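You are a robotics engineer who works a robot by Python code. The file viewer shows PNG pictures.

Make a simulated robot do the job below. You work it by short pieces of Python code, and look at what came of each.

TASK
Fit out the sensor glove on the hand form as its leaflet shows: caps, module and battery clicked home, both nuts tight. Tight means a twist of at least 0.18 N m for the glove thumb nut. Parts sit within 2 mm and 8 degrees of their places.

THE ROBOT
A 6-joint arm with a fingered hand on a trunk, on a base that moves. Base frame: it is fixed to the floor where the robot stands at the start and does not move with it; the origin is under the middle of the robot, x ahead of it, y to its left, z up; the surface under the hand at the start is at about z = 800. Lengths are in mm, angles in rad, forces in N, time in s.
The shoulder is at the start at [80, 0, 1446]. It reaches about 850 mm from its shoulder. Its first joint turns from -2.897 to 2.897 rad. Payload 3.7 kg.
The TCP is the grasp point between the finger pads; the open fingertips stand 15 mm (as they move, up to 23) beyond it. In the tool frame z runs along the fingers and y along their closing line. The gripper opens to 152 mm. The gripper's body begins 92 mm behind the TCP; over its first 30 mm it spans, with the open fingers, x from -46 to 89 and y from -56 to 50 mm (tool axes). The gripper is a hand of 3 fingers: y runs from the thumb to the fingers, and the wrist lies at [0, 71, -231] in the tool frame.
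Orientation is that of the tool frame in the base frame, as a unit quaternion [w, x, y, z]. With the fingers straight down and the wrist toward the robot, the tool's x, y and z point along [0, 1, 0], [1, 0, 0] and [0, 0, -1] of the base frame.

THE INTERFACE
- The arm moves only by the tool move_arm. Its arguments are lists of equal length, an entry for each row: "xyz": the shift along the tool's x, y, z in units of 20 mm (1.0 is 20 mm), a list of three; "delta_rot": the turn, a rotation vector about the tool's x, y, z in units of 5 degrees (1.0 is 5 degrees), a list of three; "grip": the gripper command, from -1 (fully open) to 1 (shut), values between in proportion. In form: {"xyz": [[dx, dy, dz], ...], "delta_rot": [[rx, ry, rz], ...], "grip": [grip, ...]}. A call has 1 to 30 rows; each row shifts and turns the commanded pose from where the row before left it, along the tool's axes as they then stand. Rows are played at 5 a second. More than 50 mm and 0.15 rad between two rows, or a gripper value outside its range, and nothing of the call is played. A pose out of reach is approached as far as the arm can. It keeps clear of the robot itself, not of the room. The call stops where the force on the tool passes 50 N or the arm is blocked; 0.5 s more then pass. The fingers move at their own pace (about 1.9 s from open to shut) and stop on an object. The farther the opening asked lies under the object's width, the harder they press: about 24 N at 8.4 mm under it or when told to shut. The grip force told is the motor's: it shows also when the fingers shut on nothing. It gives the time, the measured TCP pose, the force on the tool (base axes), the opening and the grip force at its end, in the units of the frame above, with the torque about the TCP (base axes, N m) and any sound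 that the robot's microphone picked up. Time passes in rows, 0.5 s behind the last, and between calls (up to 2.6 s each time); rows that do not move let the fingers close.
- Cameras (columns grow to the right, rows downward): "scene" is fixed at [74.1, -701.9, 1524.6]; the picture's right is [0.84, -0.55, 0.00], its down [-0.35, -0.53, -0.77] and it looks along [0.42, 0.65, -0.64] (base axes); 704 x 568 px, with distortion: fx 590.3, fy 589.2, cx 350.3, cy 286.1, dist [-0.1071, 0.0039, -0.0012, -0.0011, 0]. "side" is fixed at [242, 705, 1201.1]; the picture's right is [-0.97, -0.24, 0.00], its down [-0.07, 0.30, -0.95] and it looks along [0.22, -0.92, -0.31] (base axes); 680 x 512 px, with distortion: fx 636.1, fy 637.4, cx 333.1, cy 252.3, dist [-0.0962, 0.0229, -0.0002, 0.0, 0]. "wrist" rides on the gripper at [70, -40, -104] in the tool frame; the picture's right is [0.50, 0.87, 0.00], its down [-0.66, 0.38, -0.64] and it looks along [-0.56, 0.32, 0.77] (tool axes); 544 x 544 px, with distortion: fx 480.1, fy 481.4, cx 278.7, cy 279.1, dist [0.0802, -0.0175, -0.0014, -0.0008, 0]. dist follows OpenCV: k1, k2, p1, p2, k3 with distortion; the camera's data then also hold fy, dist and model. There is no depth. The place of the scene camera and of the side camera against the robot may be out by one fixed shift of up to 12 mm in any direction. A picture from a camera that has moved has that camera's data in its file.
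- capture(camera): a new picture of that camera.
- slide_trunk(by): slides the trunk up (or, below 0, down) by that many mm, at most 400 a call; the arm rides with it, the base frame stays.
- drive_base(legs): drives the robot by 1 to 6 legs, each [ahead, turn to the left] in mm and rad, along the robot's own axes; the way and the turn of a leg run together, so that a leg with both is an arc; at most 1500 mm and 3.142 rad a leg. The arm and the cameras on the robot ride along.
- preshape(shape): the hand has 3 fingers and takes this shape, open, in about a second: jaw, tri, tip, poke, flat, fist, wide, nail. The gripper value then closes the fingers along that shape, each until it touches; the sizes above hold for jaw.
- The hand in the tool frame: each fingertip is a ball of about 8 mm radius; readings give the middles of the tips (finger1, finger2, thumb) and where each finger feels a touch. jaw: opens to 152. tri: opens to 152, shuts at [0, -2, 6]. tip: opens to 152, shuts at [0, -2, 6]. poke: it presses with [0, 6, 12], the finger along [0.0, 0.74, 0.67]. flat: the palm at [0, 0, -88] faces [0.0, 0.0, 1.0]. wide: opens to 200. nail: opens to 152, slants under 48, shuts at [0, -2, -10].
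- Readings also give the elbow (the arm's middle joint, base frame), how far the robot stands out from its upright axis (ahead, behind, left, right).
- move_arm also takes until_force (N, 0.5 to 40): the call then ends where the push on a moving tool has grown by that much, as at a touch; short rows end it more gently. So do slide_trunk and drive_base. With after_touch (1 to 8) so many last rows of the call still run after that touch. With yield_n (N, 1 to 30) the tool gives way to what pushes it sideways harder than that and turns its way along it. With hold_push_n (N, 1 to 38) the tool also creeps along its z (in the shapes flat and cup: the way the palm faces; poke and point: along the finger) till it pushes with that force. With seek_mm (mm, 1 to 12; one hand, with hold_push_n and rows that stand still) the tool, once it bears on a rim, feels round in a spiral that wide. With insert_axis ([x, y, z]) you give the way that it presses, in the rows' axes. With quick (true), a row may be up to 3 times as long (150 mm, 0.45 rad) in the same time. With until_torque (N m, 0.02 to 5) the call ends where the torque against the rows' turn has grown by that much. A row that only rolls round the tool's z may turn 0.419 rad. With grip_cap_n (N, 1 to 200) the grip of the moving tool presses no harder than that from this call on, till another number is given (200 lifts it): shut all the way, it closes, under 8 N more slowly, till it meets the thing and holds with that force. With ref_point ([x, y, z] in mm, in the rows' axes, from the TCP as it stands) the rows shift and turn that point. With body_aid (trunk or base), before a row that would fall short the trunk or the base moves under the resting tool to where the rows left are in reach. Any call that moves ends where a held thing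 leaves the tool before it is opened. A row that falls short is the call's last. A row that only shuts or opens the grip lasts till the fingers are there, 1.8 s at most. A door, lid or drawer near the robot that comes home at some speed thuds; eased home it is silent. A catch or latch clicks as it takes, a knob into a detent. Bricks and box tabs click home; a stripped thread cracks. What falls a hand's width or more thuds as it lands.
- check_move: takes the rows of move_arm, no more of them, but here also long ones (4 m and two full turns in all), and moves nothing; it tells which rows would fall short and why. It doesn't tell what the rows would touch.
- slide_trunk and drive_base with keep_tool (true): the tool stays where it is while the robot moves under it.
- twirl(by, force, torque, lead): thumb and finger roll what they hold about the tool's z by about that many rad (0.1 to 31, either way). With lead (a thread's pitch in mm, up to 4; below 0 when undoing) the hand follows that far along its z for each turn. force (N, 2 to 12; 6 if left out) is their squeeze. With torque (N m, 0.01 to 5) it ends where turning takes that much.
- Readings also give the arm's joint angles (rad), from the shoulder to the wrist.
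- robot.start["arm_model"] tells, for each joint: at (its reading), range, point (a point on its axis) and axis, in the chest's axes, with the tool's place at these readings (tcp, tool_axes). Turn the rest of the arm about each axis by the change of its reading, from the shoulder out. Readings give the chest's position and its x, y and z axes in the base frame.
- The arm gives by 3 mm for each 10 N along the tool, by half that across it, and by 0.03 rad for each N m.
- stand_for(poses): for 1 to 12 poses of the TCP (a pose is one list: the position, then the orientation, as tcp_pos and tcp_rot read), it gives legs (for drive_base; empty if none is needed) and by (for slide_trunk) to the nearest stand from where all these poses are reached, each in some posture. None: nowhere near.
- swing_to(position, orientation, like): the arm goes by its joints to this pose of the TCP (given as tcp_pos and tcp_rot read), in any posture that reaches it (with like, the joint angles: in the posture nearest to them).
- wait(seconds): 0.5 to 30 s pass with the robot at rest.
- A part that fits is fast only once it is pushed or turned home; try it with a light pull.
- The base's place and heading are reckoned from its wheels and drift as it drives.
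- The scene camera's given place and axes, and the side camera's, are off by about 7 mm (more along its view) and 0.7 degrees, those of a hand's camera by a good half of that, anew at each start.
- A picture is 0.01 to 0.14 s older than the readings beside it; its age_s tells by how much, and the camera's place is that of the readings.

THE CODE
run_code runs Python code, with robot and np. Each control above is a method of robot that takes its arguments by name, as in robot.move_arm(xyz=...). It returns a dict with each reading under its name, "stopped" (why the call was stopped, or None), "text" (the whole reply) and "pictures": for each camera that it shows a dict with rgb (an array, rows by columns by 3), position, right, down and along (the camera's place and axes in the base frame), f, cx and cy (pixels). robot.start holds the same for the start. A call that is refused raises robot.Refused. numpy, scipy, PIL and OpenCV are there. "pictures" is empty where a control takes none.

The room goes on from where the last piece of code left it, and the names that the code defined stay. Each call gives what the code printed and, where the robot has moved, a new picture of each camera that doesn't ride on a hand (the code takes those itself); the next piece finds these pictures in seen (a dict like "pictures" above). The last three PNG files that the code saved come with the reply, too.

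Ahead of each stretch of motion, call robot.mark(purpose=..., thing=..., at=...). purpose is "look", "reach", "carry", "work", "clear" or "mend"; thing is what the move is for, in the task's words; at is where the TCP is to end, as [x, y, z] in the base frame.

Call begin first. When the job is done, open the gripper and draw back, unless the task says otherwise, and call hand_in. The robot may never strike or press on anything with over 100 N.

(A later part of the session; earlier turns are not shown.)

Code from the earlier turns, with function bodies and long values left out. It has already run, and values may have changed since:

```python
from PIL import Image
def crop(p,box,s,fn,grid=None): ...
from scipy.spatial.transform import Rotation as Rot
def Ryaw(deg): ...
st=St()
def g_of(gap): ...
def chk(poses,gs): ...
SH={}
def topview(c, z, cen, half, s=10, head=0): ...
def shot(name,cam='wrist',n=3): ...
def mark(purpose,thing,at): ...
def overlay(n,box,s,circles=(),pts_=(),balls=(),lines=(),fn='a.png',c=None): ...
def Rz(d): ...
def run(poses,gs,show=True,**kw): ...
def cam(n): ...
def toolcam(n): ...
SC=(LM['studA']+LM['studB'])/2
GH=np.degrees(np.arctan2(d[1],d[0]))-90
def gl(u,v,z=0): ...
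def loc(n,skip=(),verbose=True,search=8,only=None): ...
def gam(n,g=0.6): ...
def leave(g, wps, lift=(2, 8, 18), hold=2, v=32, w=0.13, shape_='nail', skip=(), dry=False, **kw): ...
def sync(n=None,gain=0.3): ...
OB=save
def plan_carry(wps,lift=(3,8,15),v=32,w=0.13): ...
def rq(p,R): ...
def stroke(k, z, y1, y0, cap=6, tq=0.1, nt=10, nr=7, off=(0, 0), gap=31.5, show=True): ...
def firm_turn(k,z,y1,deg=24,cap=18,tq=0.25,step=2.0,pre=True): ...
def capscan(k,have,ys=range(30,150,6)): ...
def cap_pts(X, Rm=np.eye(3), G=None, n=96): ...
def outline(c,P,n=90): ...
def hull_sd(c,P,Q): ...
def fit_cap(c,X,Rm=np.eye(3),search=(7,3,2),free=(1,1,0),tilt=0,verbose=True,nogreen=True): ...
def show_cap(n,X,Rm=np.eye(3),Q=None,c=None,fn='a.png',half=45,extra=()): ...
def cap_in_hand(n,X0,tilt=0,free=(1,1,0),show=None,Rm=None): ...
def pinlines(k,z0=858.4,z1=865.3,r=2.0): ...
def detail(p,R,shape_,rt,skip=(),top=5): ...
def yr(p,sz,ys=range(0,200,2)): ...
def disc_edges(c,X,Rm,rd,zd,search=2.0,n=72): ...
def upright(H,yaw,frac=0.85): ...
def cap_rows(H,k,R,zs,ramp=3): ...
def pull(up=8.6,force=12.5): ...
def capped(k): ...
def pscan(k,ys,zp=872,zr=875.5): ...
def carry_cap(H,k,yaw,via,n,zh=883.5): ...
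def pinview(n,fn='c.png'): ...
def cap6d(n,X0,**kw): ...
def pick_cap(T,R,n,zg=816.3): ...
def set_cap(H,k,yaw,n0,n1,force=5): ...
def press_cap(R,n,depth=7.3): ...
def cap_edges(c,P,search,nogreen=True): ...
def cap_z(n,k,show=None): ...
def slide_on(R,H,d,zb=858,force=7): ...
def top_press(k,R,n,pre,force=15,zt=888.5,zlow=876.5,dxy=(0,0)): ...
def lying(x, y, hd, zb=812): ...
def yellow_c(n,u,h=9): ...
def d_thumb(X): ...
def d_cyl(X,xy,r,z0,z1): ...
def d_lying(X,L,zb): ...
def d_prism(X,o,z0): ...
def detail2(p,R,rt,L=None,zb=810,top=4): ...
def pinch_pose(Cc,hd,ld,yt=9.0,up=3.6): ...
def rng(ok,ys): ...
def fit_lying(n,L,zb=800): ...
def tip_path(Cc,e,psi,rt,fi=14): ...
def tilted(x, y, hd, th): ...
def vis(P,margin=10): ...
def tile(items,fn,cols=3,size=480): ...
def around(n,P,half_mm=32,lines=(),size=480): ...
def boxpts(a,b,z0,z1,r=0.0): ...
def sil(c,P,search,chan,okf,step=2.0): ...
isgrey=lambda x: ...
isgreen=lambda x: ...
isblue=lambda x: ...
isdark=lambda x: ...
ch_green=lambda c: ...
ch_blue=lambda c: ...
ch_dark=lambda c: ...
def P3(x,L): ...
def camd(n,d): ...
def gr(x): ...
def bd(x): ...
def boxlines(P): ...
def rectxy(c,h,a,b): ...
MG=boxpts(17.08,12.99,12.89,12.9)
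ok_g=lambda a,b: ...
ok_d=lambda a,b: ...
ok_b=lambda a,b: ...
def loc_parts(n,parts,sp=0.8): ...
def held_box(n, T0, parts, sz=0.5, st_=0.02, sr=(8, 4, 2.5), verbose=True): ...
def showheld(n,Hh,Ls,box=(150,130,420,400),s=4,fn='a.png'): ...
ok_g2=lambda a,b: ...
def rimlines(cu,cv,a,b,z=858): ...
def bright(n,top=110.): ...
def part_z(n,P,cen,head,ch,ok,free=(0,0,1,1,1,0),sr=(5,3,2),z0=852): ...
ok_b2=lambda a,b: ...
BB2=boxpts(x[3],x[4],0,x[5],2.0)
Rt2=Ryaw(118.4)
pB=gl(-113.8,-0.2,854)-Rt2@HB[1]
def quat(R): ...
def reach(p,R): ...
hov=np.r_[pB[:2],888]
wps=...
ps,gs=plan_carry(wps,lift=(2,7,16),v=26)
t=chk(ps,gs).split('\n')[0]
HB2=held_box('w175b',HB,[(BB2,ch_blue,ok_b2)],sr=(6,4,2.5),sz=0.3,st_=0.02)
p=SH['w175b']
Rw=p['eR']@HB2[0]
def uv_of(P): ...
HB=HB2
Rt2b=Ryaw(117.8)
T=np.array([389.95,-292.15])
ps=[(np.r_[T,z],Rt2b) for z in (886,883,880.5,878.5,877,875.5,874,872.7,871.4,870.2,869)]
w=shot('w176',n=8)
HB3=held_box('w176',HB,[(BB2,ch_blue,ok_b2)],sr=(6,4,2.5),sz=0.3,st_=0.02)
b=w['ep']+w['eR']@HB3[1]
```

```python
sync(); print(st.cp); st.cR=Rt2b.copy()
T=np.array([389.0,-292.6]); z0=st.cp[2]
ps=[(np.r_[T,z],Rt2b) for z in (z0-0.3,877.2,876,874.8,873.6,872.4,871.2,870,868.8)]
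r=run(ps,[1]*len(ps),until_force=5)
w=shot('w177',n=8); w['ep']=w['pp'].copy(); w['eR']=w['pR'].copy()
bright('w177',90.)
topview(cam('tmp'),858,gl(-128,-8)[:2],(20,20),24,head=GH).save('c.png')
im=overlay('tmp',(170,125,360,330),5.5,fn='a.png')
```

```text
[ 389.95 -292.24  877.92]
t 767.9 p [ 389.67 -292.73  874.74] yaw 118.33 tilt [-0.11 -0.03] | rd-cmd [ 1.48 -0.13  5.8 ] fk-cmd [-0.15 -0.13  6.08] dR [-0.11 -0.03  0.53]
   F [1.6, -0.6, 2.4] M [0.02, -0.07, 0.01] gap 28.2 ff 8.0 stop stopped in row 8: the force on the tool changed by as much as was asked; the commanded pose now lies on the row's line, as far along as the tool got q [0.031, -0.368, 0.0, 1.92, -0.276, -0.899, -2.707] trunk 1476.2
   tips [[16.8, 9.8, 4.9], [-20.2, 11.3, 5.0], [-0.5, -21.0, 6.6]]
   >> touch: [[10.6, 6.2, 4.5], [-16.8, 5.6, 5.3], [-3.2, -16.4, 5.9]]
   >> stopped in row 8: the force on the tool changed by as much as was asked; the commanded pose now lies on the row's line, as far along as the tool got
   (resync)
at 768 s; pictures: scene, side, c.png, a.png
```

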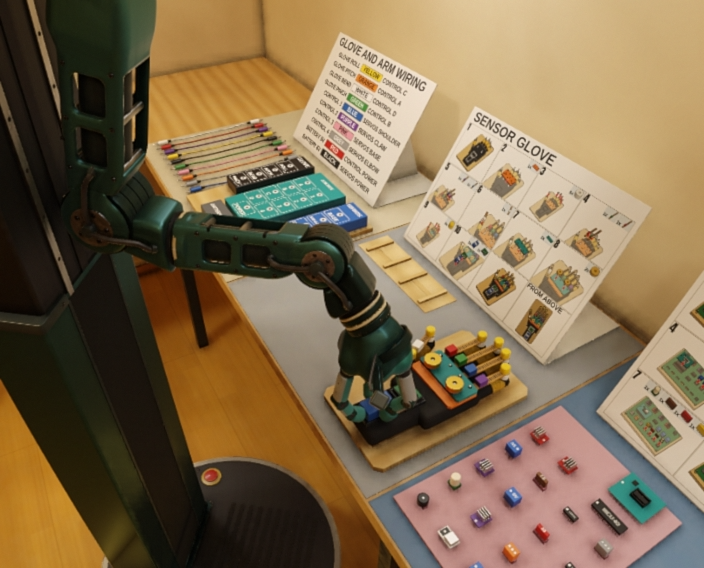

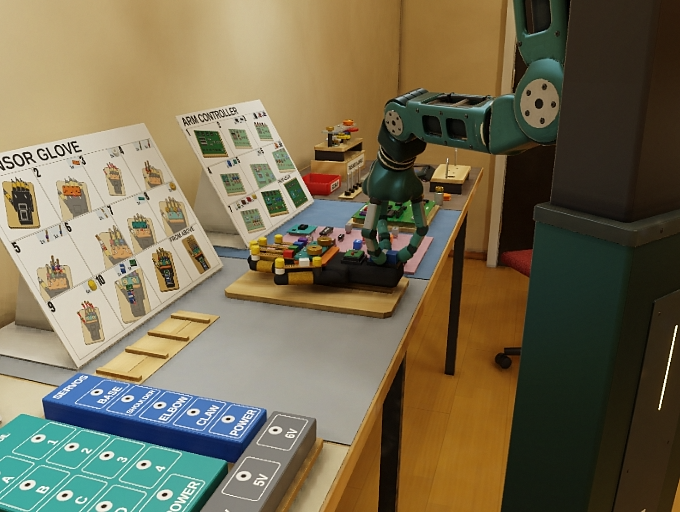

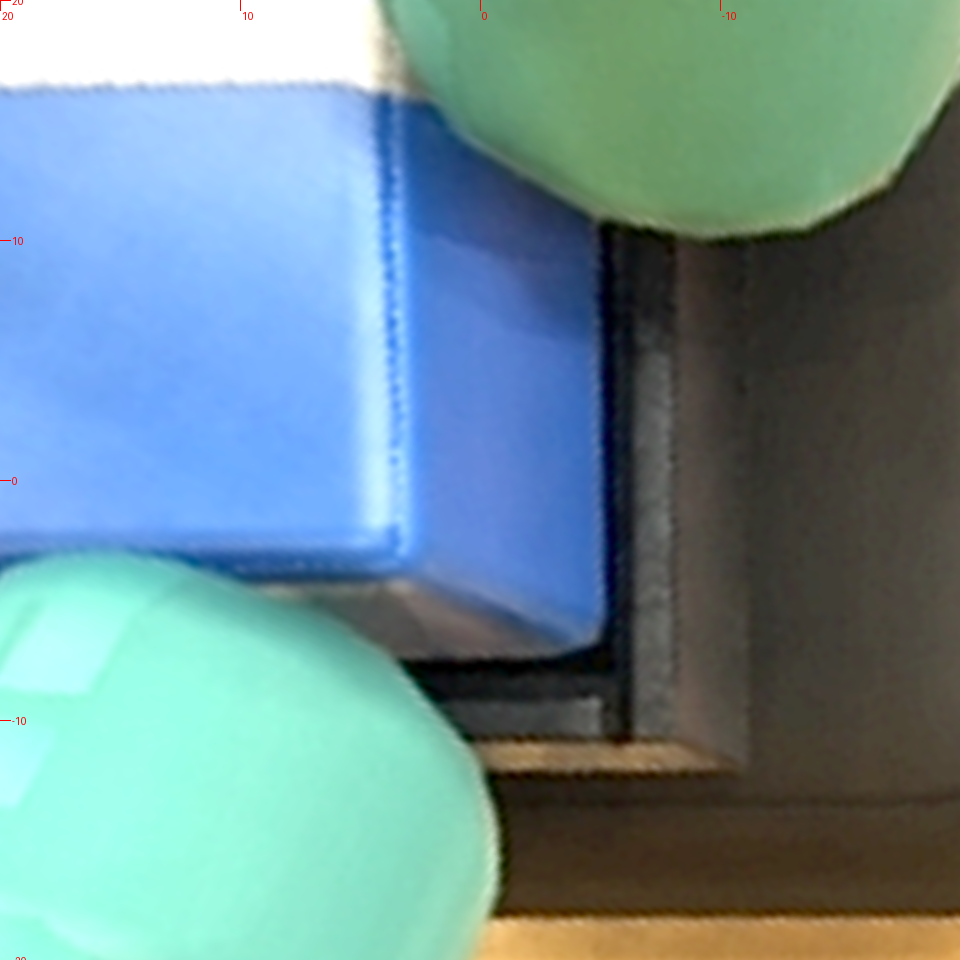

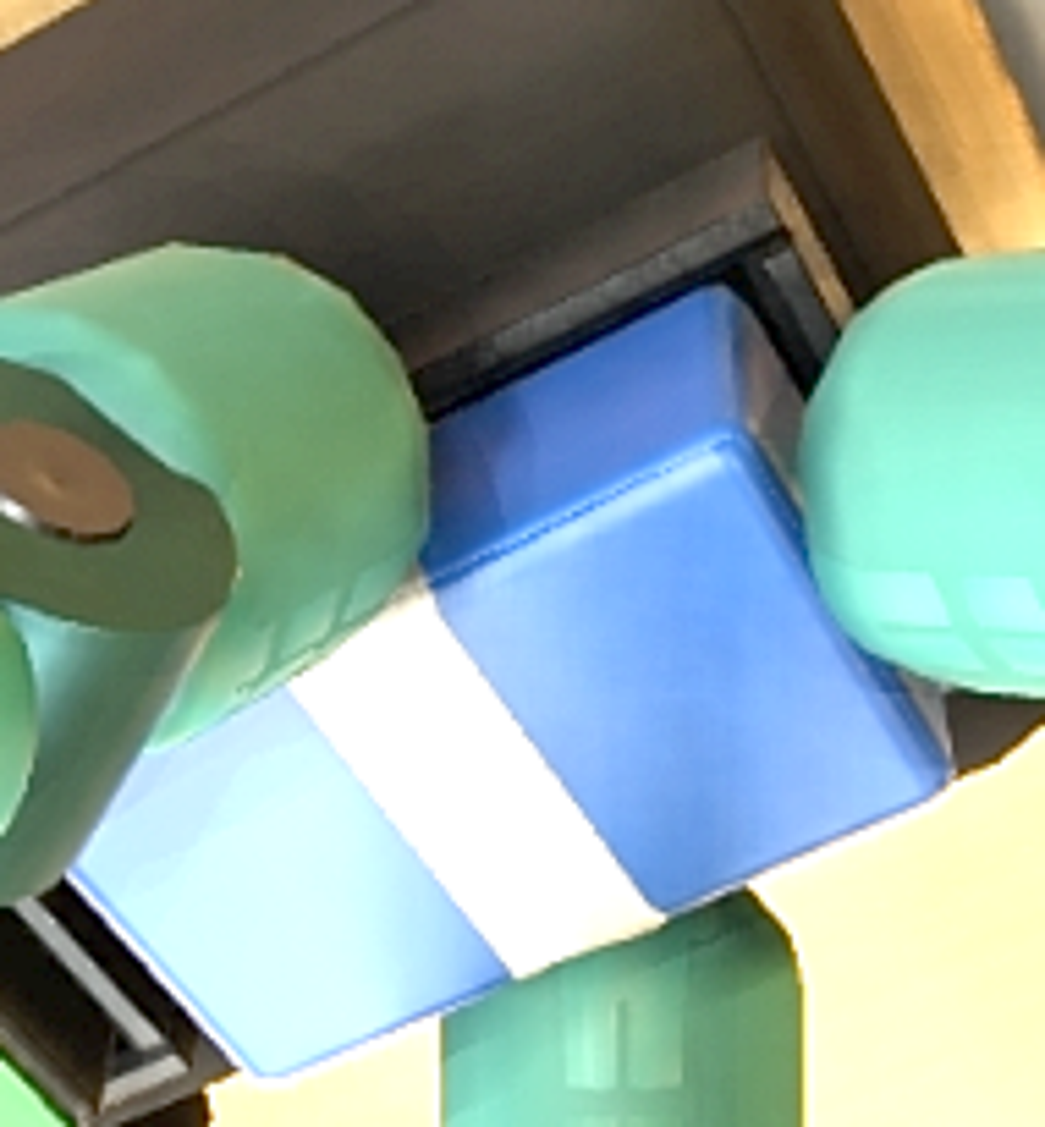

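```python
sync(); st.cR=Rt2b.copy(); p0=st.cp.copy(); print(p0)
g=g_of(35); top=np.r_[gl(-113.4,0)[:2],892]
mark('clear','battery',top)
ps=[(p0,Rt2b)]*4+[(p0+[0,0,3],Rt2b),(p0+[0,0,9],Rt2b),(np.r_[0.7*p0[:2]+0.3*top[:2],889],Rt2b),(top,Rt2b)]
print(chk(ps,[g]*len(ps)).split('\n')[0])
r=run(ps,[g]*len(ps),until_force=8)
w=shot('w178',n=8); w['ep']=w['pp'].copy(); w['eR']=w['pR'].copy(); bright('w178',110.)
part_z('w178',BB2,gl(-113.4,0.4),GH,ch_blue,ok_b2)
im=overlay('tmp',(150,100,390,340),4.5,fn='a.png')
d=shot('d20','side',6); crop(d,(320,225,420,295),10,'b.png')
```

```text
[ 388.95 -292.39  874.42]
every row is in reach
t 770.6 p [ 399.1  -291.11  892.04] yaw 118.44 tilt [-0.11 -0.03] | rd-cmd [0.57 1.17 0.6 ] fk-cmd [ 0.37  0.64 -0.51] dR [-0.11 -0.03  0.64]
   F [-0.1, 1.1, -0.1] M [0.0, 0.02, -0.02] gap 34.4 ff 0.0 stop None q [-0.014, -0.354, 0.0, 1.974, -0.295, -0.977, -2.677] trunk 1476.2
   tips [[22.1, 13.3, 5.8], [-22.1, 13.0, 6.1], [0.2, -25.8, 6.9]]
w178 bottom z 855.29 dxy [ 0. -0.] rot [ 8.29 13.2   0.01] 28 med 0.56
at 771 s; pictures: scene, side, a.png, b.png
```

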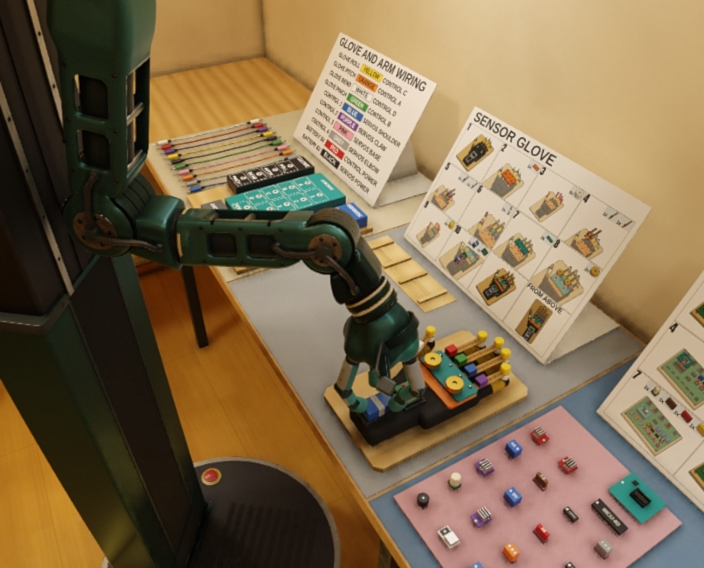

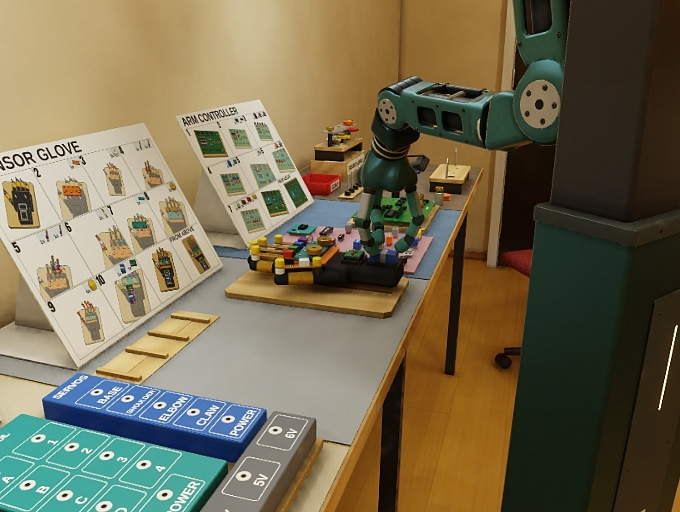

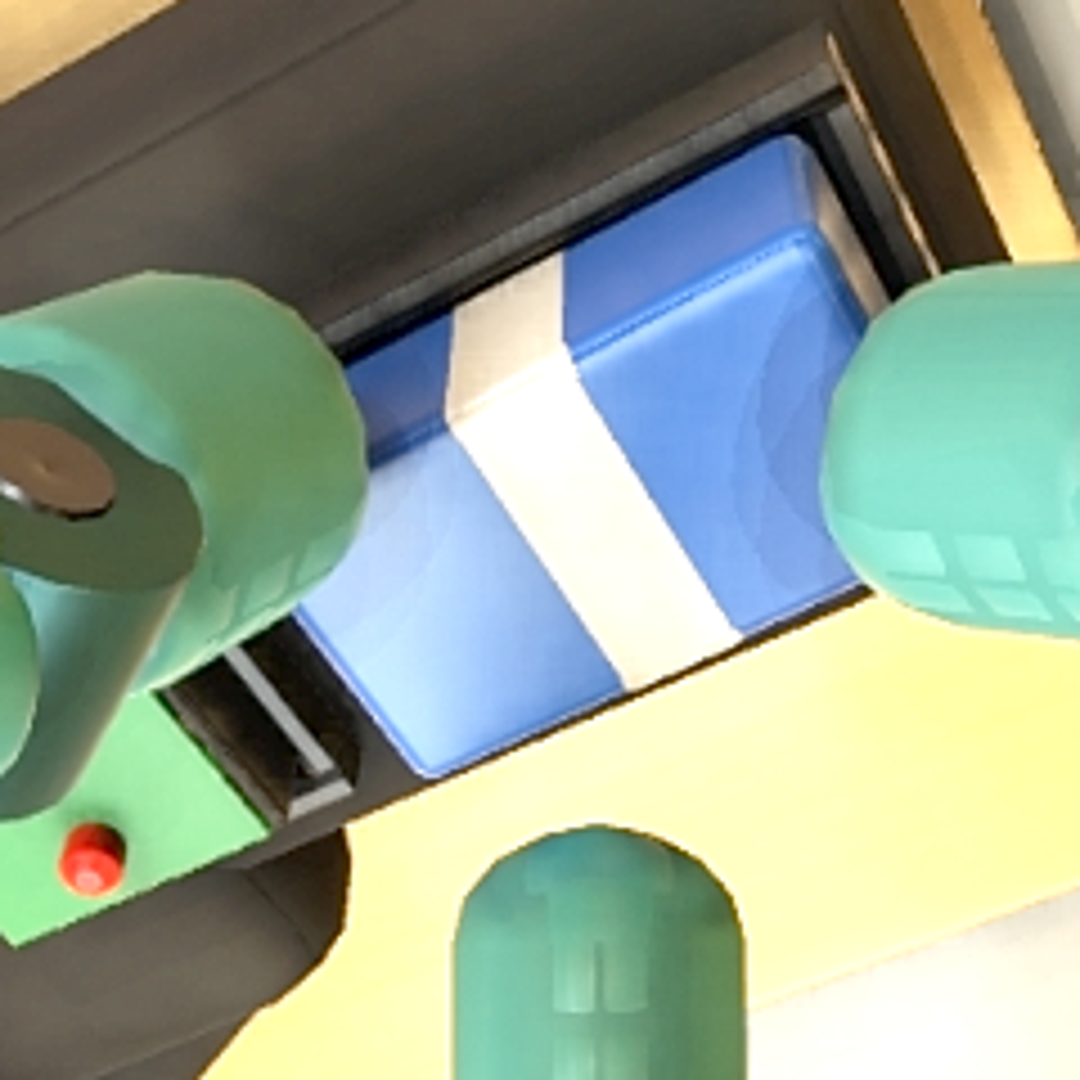

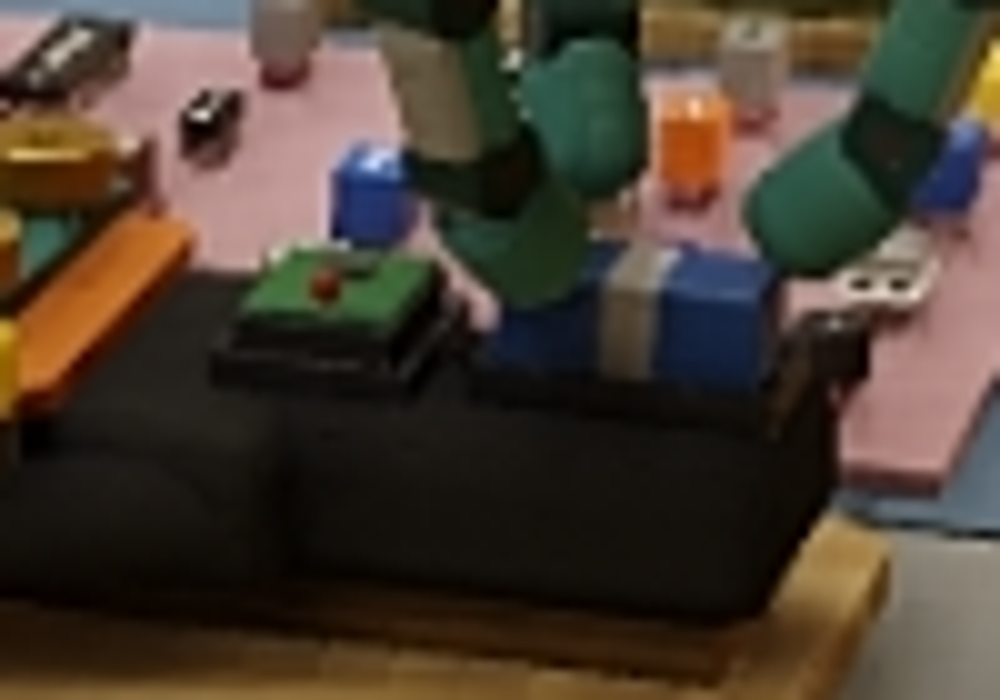

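```python
def toplines(cen,z,a=21.8,b=12.4):
    P=np.c_[rectxy(cen,GH,a,b),[z]*4]; return [np.r_[P,P[:1]]]
c=cam('w178')
tv=[topview(cam('tmp'),z,gl(-113.4,0)[:2],(32,24),13,head=GH) for z in (858,869)]
W=Image.new('RGB',(tv[0].width*2,tv[0].height)); W.paste(tv[0],(0,0)); W.paste(tv[1],(tv[0].width,0)); W.save('c.png'); print(uv_of(c['position']),c['position'][2])
```

```text
[-150.68  -71.09] 998.652658114424
at 771 s; pictures: c.png
```

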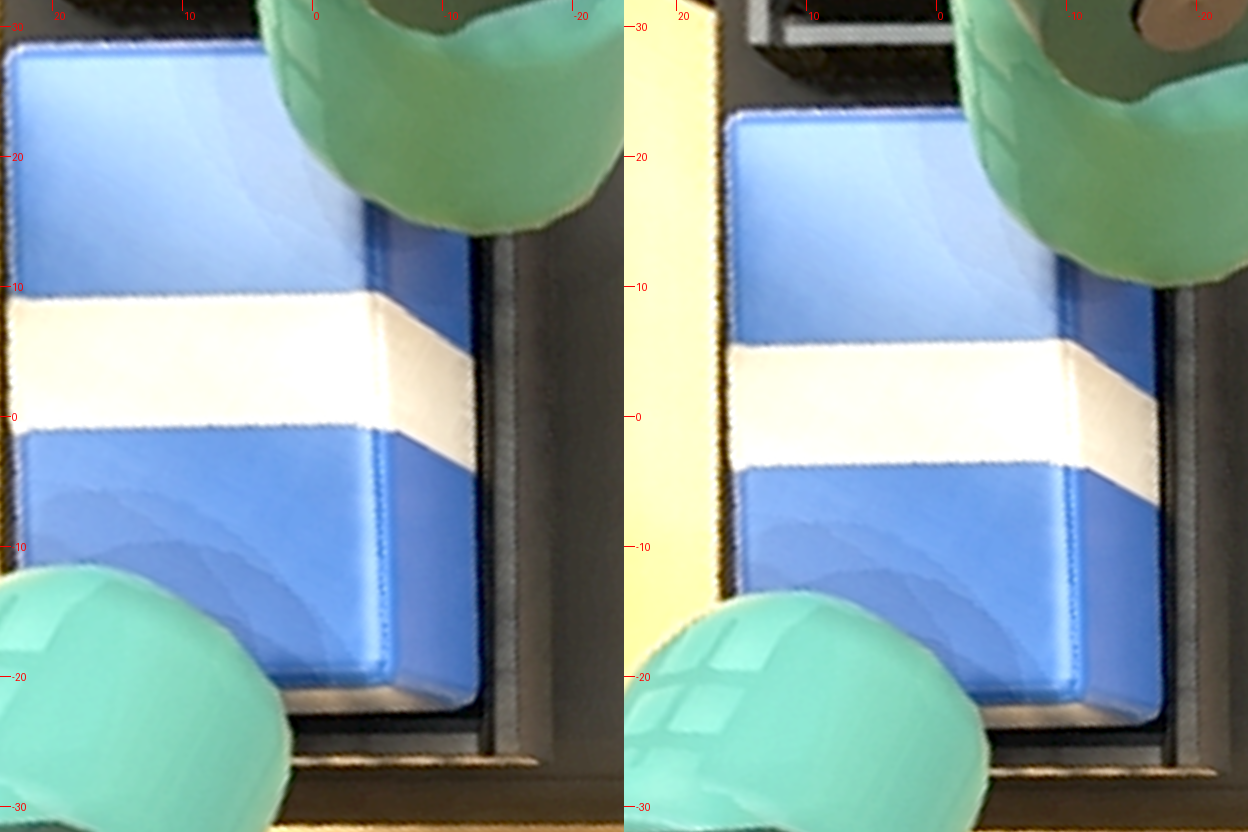

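```python
ok_b3=lambda a,b:isblue(a) and (not isblue(b)) and not (b[1]>1.25*b[0])
for z0 in (855.5,856.5):
    x=part_z('w178',BB2,gl(-113.3,0.9),GH,ch_blue,ok_b3,free=(1,1,0,1,1,1),sr=(6,4,2.5),z0=z0)
    print(Rz(GH).T@x[:3],np.degrees(Rz(GH).T@x[3:]/20))
Pw=lambda L:(L@(Rot.from_rotvec(x[3:]/20).as_matrix()@Rz(GH)).T)+np.r_[gl(-113.3,0.9)[:2],z0]+x[:3]
im=overlay('tmp',(150,100,390,340),4.5,lines=[Pw(l) for l in boxlines(boxpts(22.2,12.8,0,16.5))]+rimlines(-113.5,0.85,25.9,16.25),fn='a.png')
s=shot('s20','scene',12); crop(s,(345,375,415,435),14,'b.png')
```

```text
w178 bottom z 855.50 dxy [0.01 2.64] rot [7.96 9.65 5.6 ] 47 med 0.14
[-0.16  2.63 -0.  ] [ 7.35 10.13  5.6 ]
w178 bottom z 856.50 dxy [-0.46  2.28] rot [10.   11.98  7.04] 47 med 0.19
[-0.6   2.24 -0.  ] [ 9.24 12.58  7.04]
at 771 s; pictures: a.png, b.png
```

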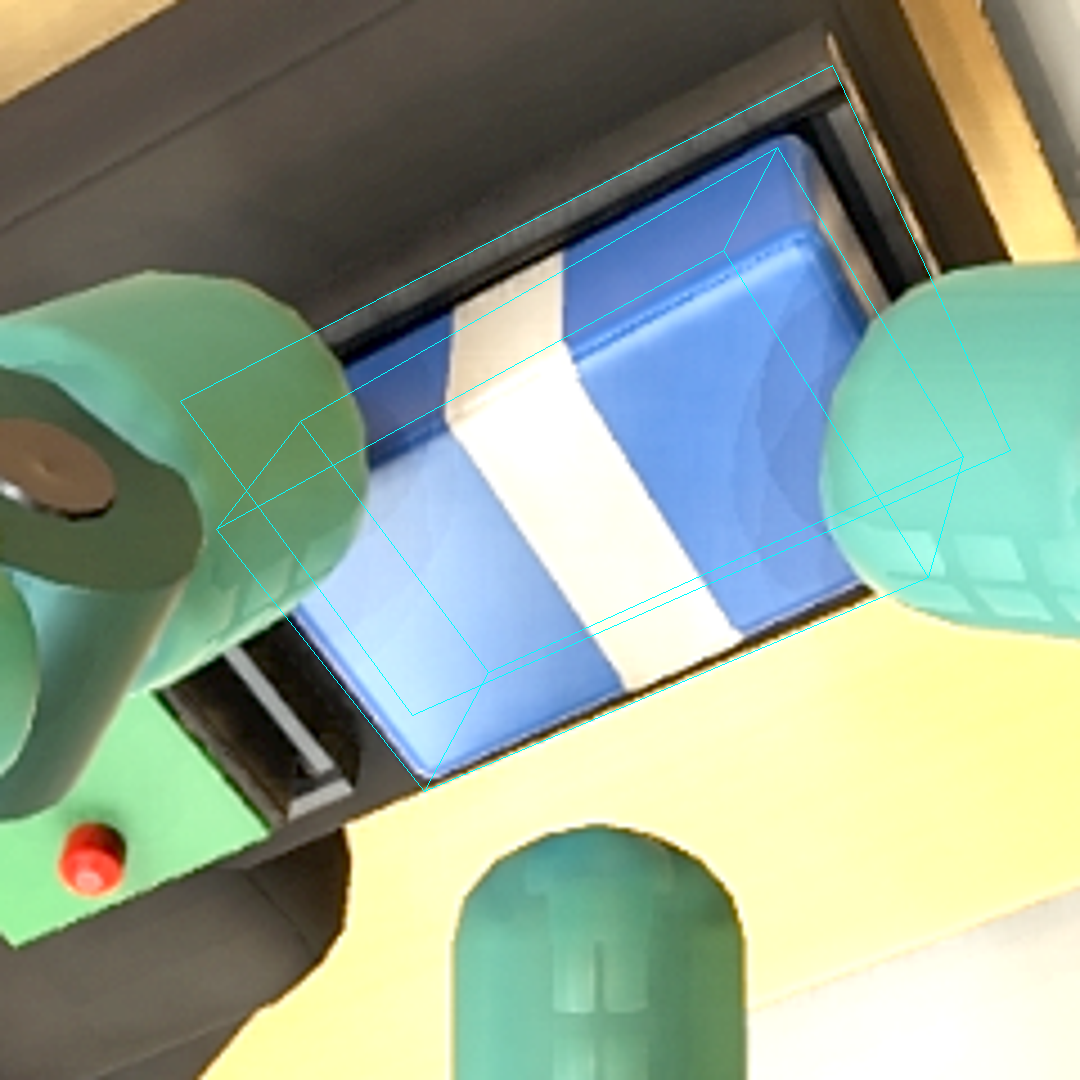

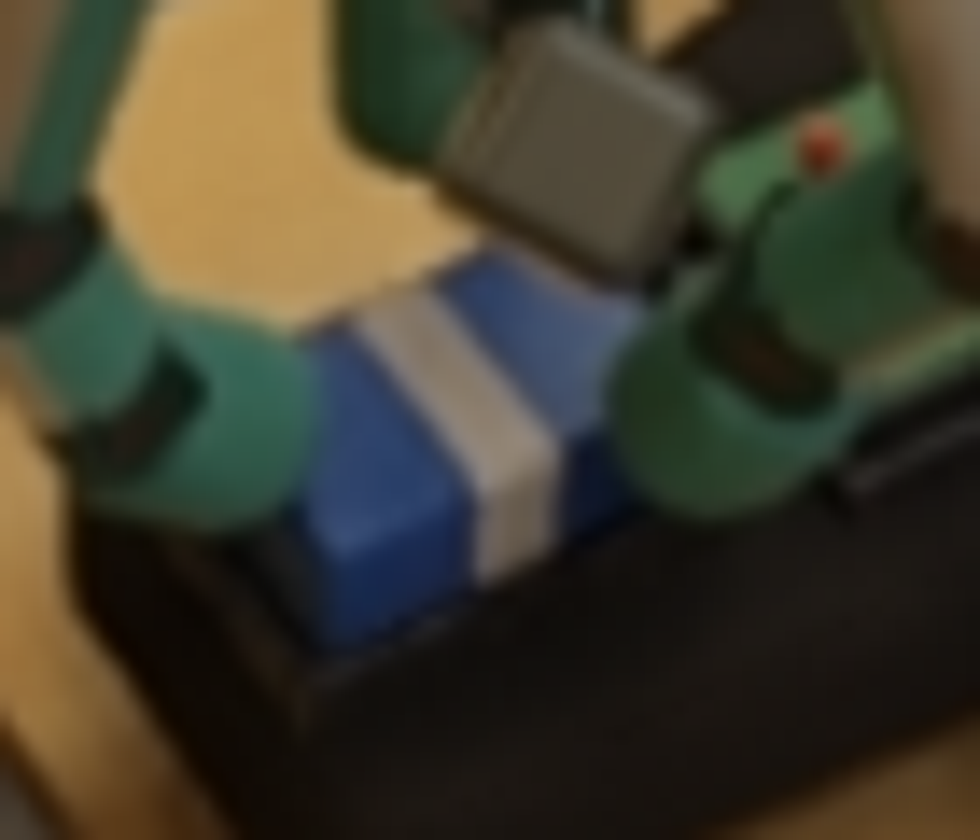

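```python
base=np.r_[st.cp[:2]+[1.8,0.2],0]
mark('work','battery',base+[0,0,884])
ps=[(base+[0,0,892],Rt2b)]*3+[(base+[0,0,z],Rt2b) for z in np.arange(890.5,872,-1.5)]
print(chk(ps,[1]*len(ps)).split('\n')[0])
r=run(ps,[1]*len(ps),until_force=18,grip_cap_n=14)
w=shot('w179',n=8); w['ep']=w['pp'].copy(); w['eR']=w['pR'].copy(); bright('w179',110.)
im=overlay('tmp',(150,100,390,340),4.5,fn='a.png')
d=shot('d21','side',6); crop(d,(320,225,420,295),10,'b.png')
```

```text
every row is in reach
t 773.9 p [ 402.04 -292.73  884.75] yaw 118.44 tilt [-0.08 -0.14] | rd-cmd [ 2.14 -1.27 12.6 ] fk-cmd [ 1.09 -0.56 11.9 ] dR [-0.08 -0.14  0.64]
   F [0.1, 0.0, 2.0] M [0.01, 0.01, 0.02] gap 0.0 ff 14.2 stop stopped in row 14: the force on the tool changed by as much as was asked; the commanded pose now lies on the row's line, as far along as the tool got q [-0.016, -0.344, 0.0, 1.941, -0.298, -0.956, -2.669] trunk 1476.1
   tips [[6.7, 3.1, 6.5], [-4.7, 2.8, 5.7], [0.7, -6.7, 5.5]]
   >> heard: snap
   >> stopped in row 14: the force on the tool changed by as much as was asked; the commanded pose now lies on the row's line, as far along as the tool got
   (resync)
at 774 s; pictures: scene, side, a.png, b.png
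```

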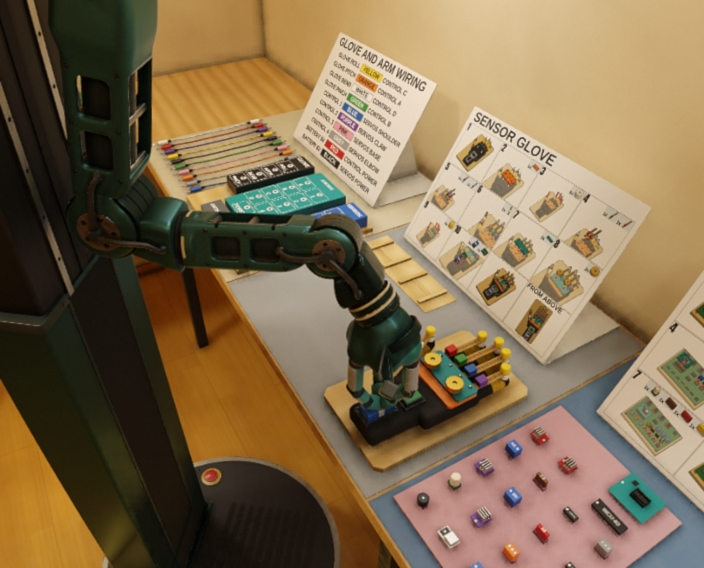

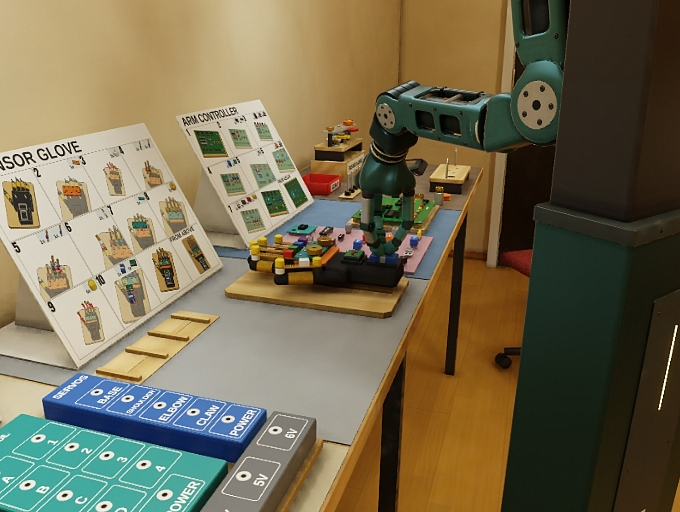

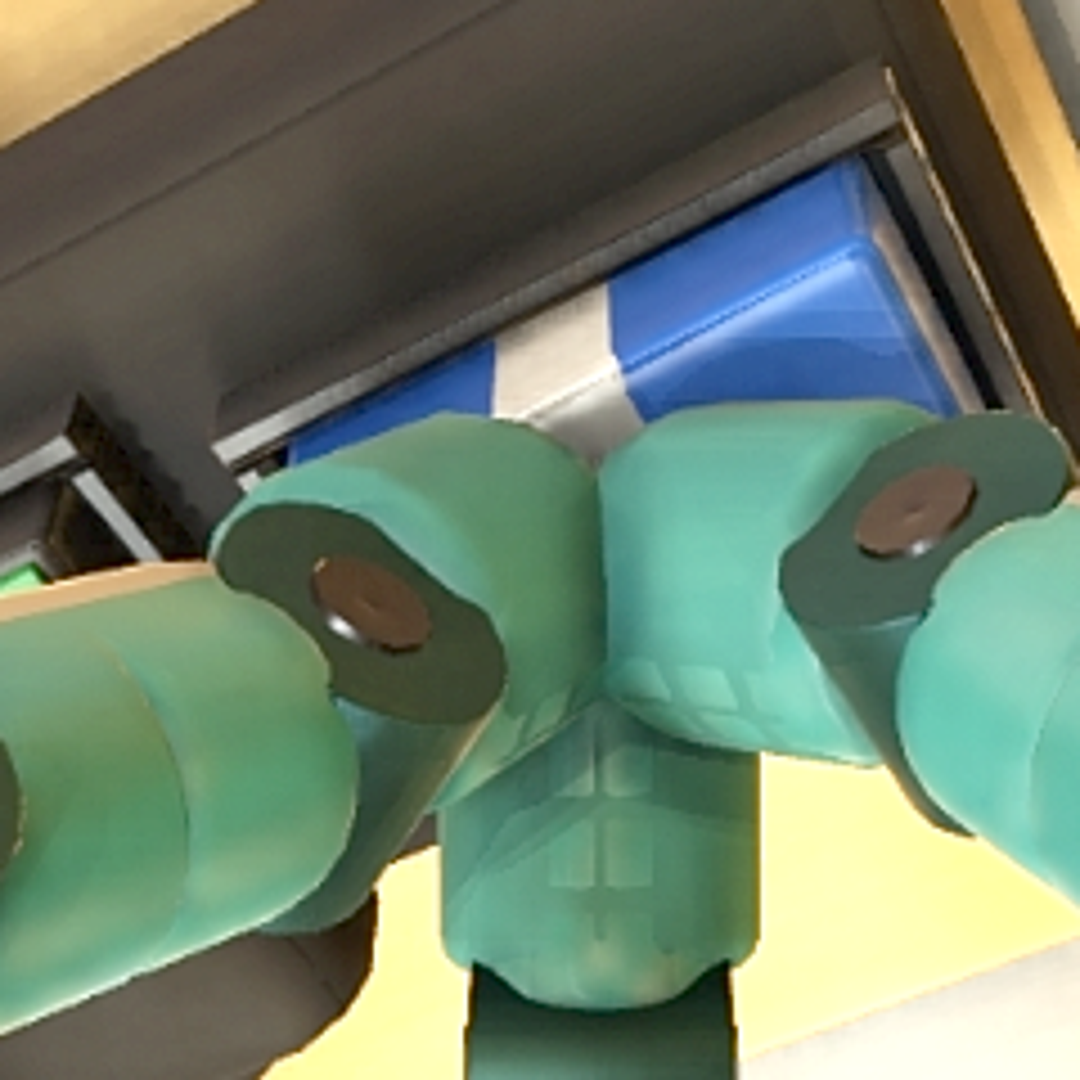

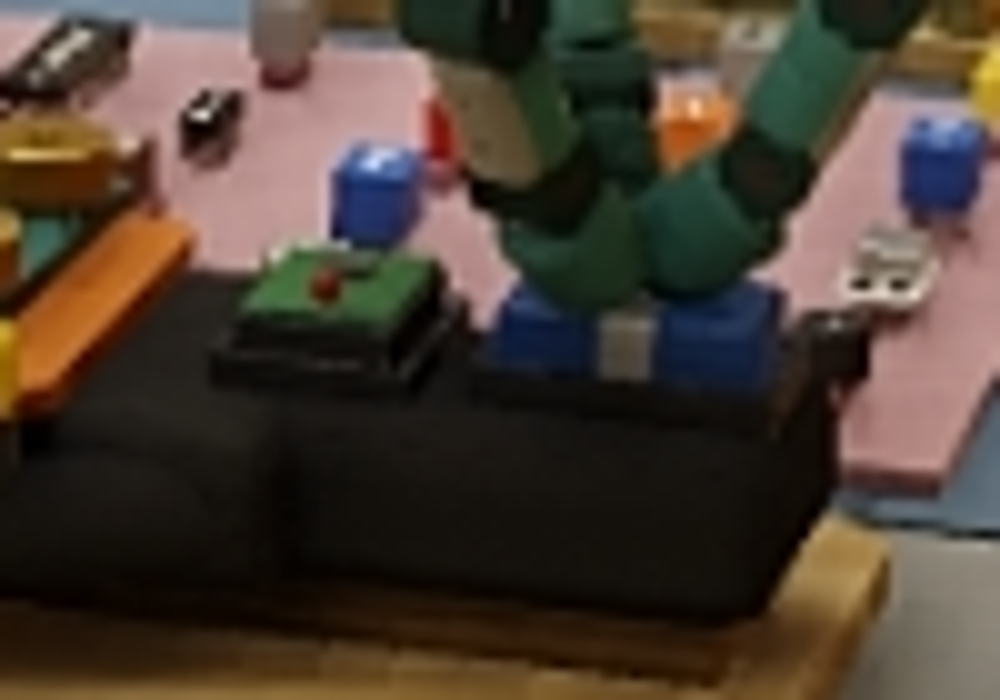

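```python
OB['batt']=('p',rectxy(gl(-113.6,0),GH,22.5,13),0,868.5)
sync(); st.cR=Rt2b.copy(); print(st.cp)
end=np.array([425,-295,1005.])
wps=[(np.array([408,-293,935.]),Ryaw(112),0.3),(np.array([418,-294,975.]),Ryaw(102),-0.7),(end,Ryaw(95),-1)]
mark('clear','sensor glove',end)
r=leave(1.0,wps,lift=(3,10,20),hold=0,v=26,shape_='jaw',skip=('mat','batt'),grip_cap_n=200)
w=shot('w180',n=8); loc('w180')
Image.fromarray(gam('w180',0.75)['rgb']).resize((1200,1200),Image.LANCZOS).save('a.png')
s=shot('s21','scene',10); crop(s,(315,315,540,480),5,'b.png')
d=shot('d22','side',10); crop(d,(215,215,425,330),5.5,'c.png')
```

```text
[ 400.54 -291.96  883.9 ]
10 every row is in reach ((11.4, 'pk2'), 0)
t 776.3 p [ 423.34 -294.85 1005.22] yaw 95.10 tilt [ 0.   -0.11] | rd-cmd [-1.35  0.14  0.3 ] fk-cmd [-1.97  0.17  0.14] dR [ 0.   -0.11  0.1 ]
   F [0.2, 0.0, -0.1] M [0.01, 0.0, -0.03] gap 60.7 ff 0.1 stop None q [-0.176, -0.183, 0.0, 2.281, -0.546, -1.628, -2.36] trunk 1476.2
   tips [[33.2, 18.9, 5.5], [-32.2, 18.9, 6.0], [0.6, -40.0, 5.8]]
w180 pose [ 422.36 -295.59 1004.78] yaw 94.99 d [-0.98 -0.74 -0.44] [ 0.01  0.08 -0.11] | ep-cmd [-2.64 -0.59 -0.22] rms 0.23 []
   used ['gp1', 'gp2', 'gp3', 'gp4']
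at 777 s; pictures: scene, side, a.png, b.png, c.png
```

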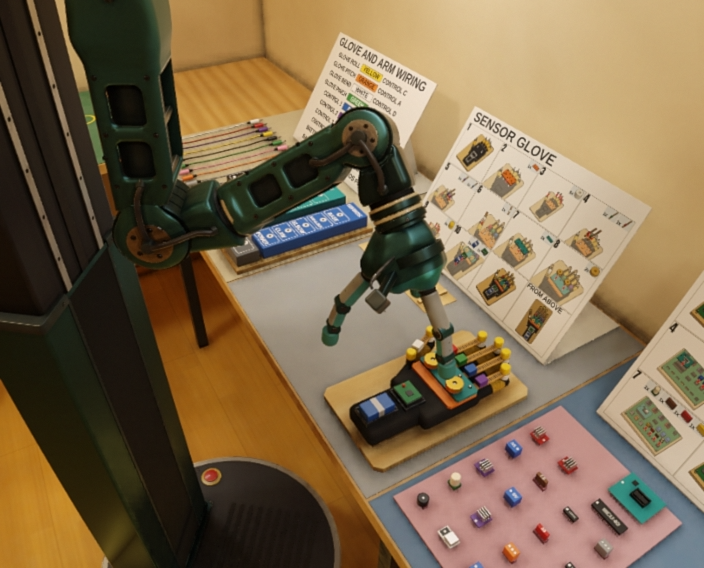

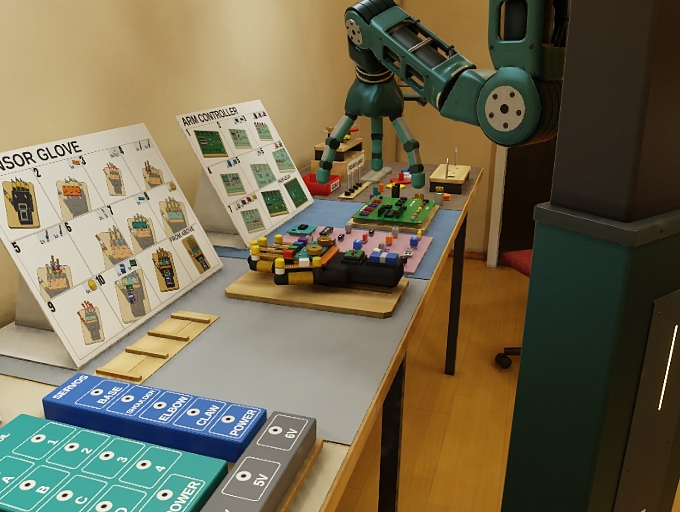

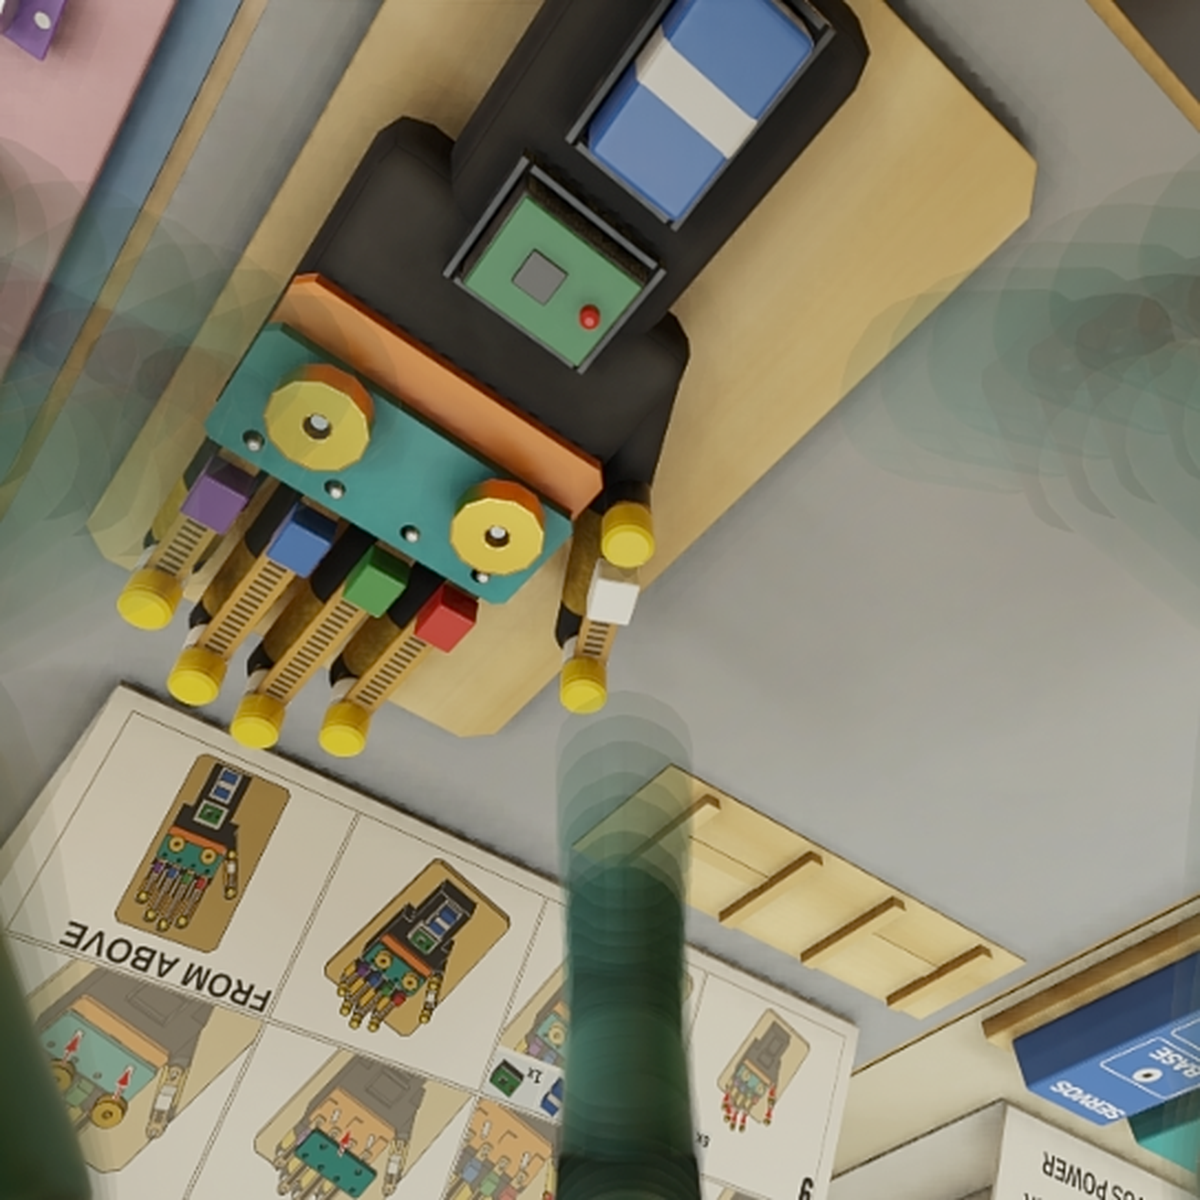

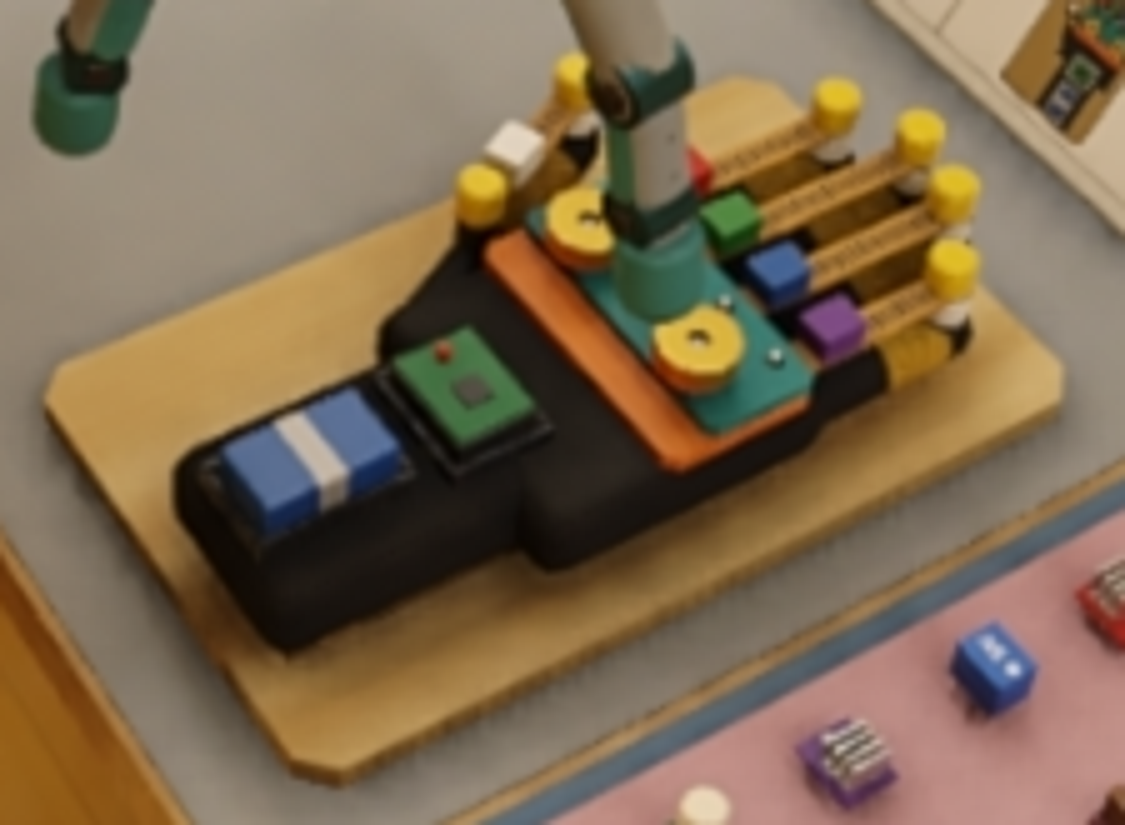

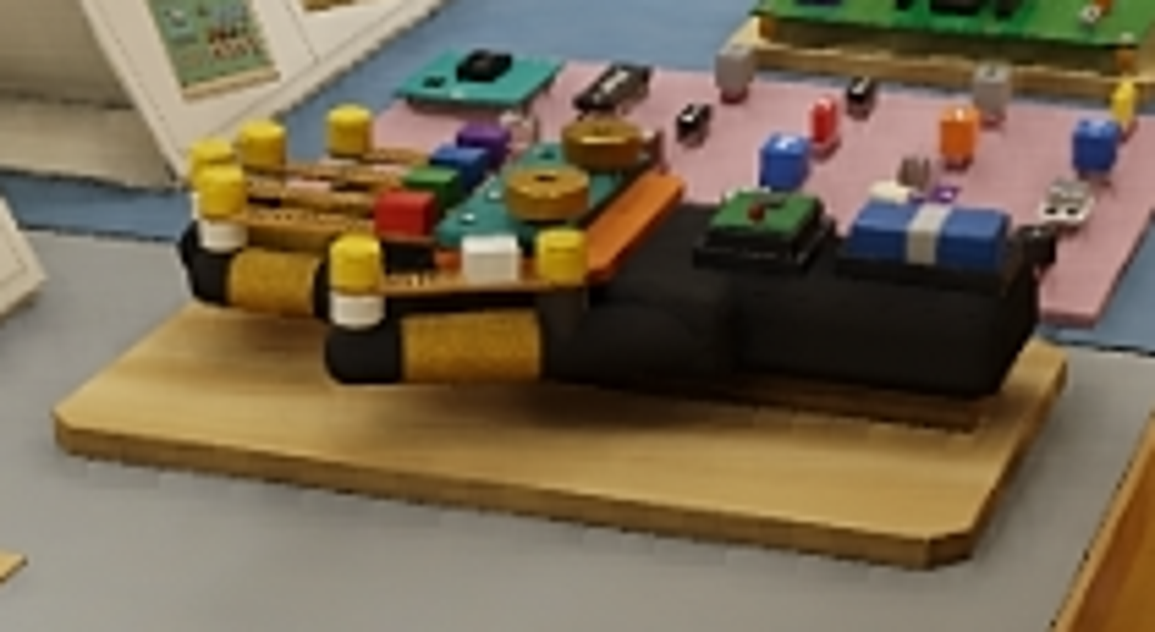

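```python
w=shot('w181',n=10); w['ep']=SH['w180']['ep']; w['eR']=SH['w180']['eR']
for k in ('f1','f2','f3','f4','thumbtip','thumbbase'):
    try: cap_z('w181',k)
    except Exception as e: print(k,e)
part_z('w181',MG,gl(-62.1,-0.2),GH+90,ch_green,ok_g2)
a=crop(gam('w181',0.75),(40,335,150,440),6,'a.png'); b=topview(cam('w181'),865,gl(-10,0)[:2],(150,90),2.1,head=GH).rotate(180)
W=Image.new('RGB',(a.width+b.width,max(a.height,b.height))); W.paste(a,(0,0)); W.paste(b,(a.width,0)); W.save('a.png')
W=Image.new('RGB',(1408,568)); W.paste(Image.fromarray(robot.start['pictures']['scene']['rgb']),(0,0)); W.paste(Image.fromarray(SH['s21']['rgb']),(704,0)); W.save('b.png')
W=Image.new('RGB',(1360,512)); W.paste(Image.fromarray(robot.start['pictures']['side']['rgb']),(0,0)); W.paste(Image.fromarray(SH['d22']['rgb']),(680,0)); W.save('c.png')
```

```text
w181 f1 top z 869.62 n 84 rms 1.07
w181 f2 top z 868.41 n 61 rms 1.20
w181 f3 top z 868.74 n 73 rms 1.09
w181 f4 top z 868.91 n 82 rms 1.12
w181 thumbtip top z 869.05 n 76 rms 0.87
w181 thumbbase top z 868.67 n 33 rms 0.68
w181 bottom z 851.86 dxy [-0.  0.] rot [-0.07 -1.07  0.  ] 11 med 0.00
at 777 s; pictures: a.png, b.png, c.png
```

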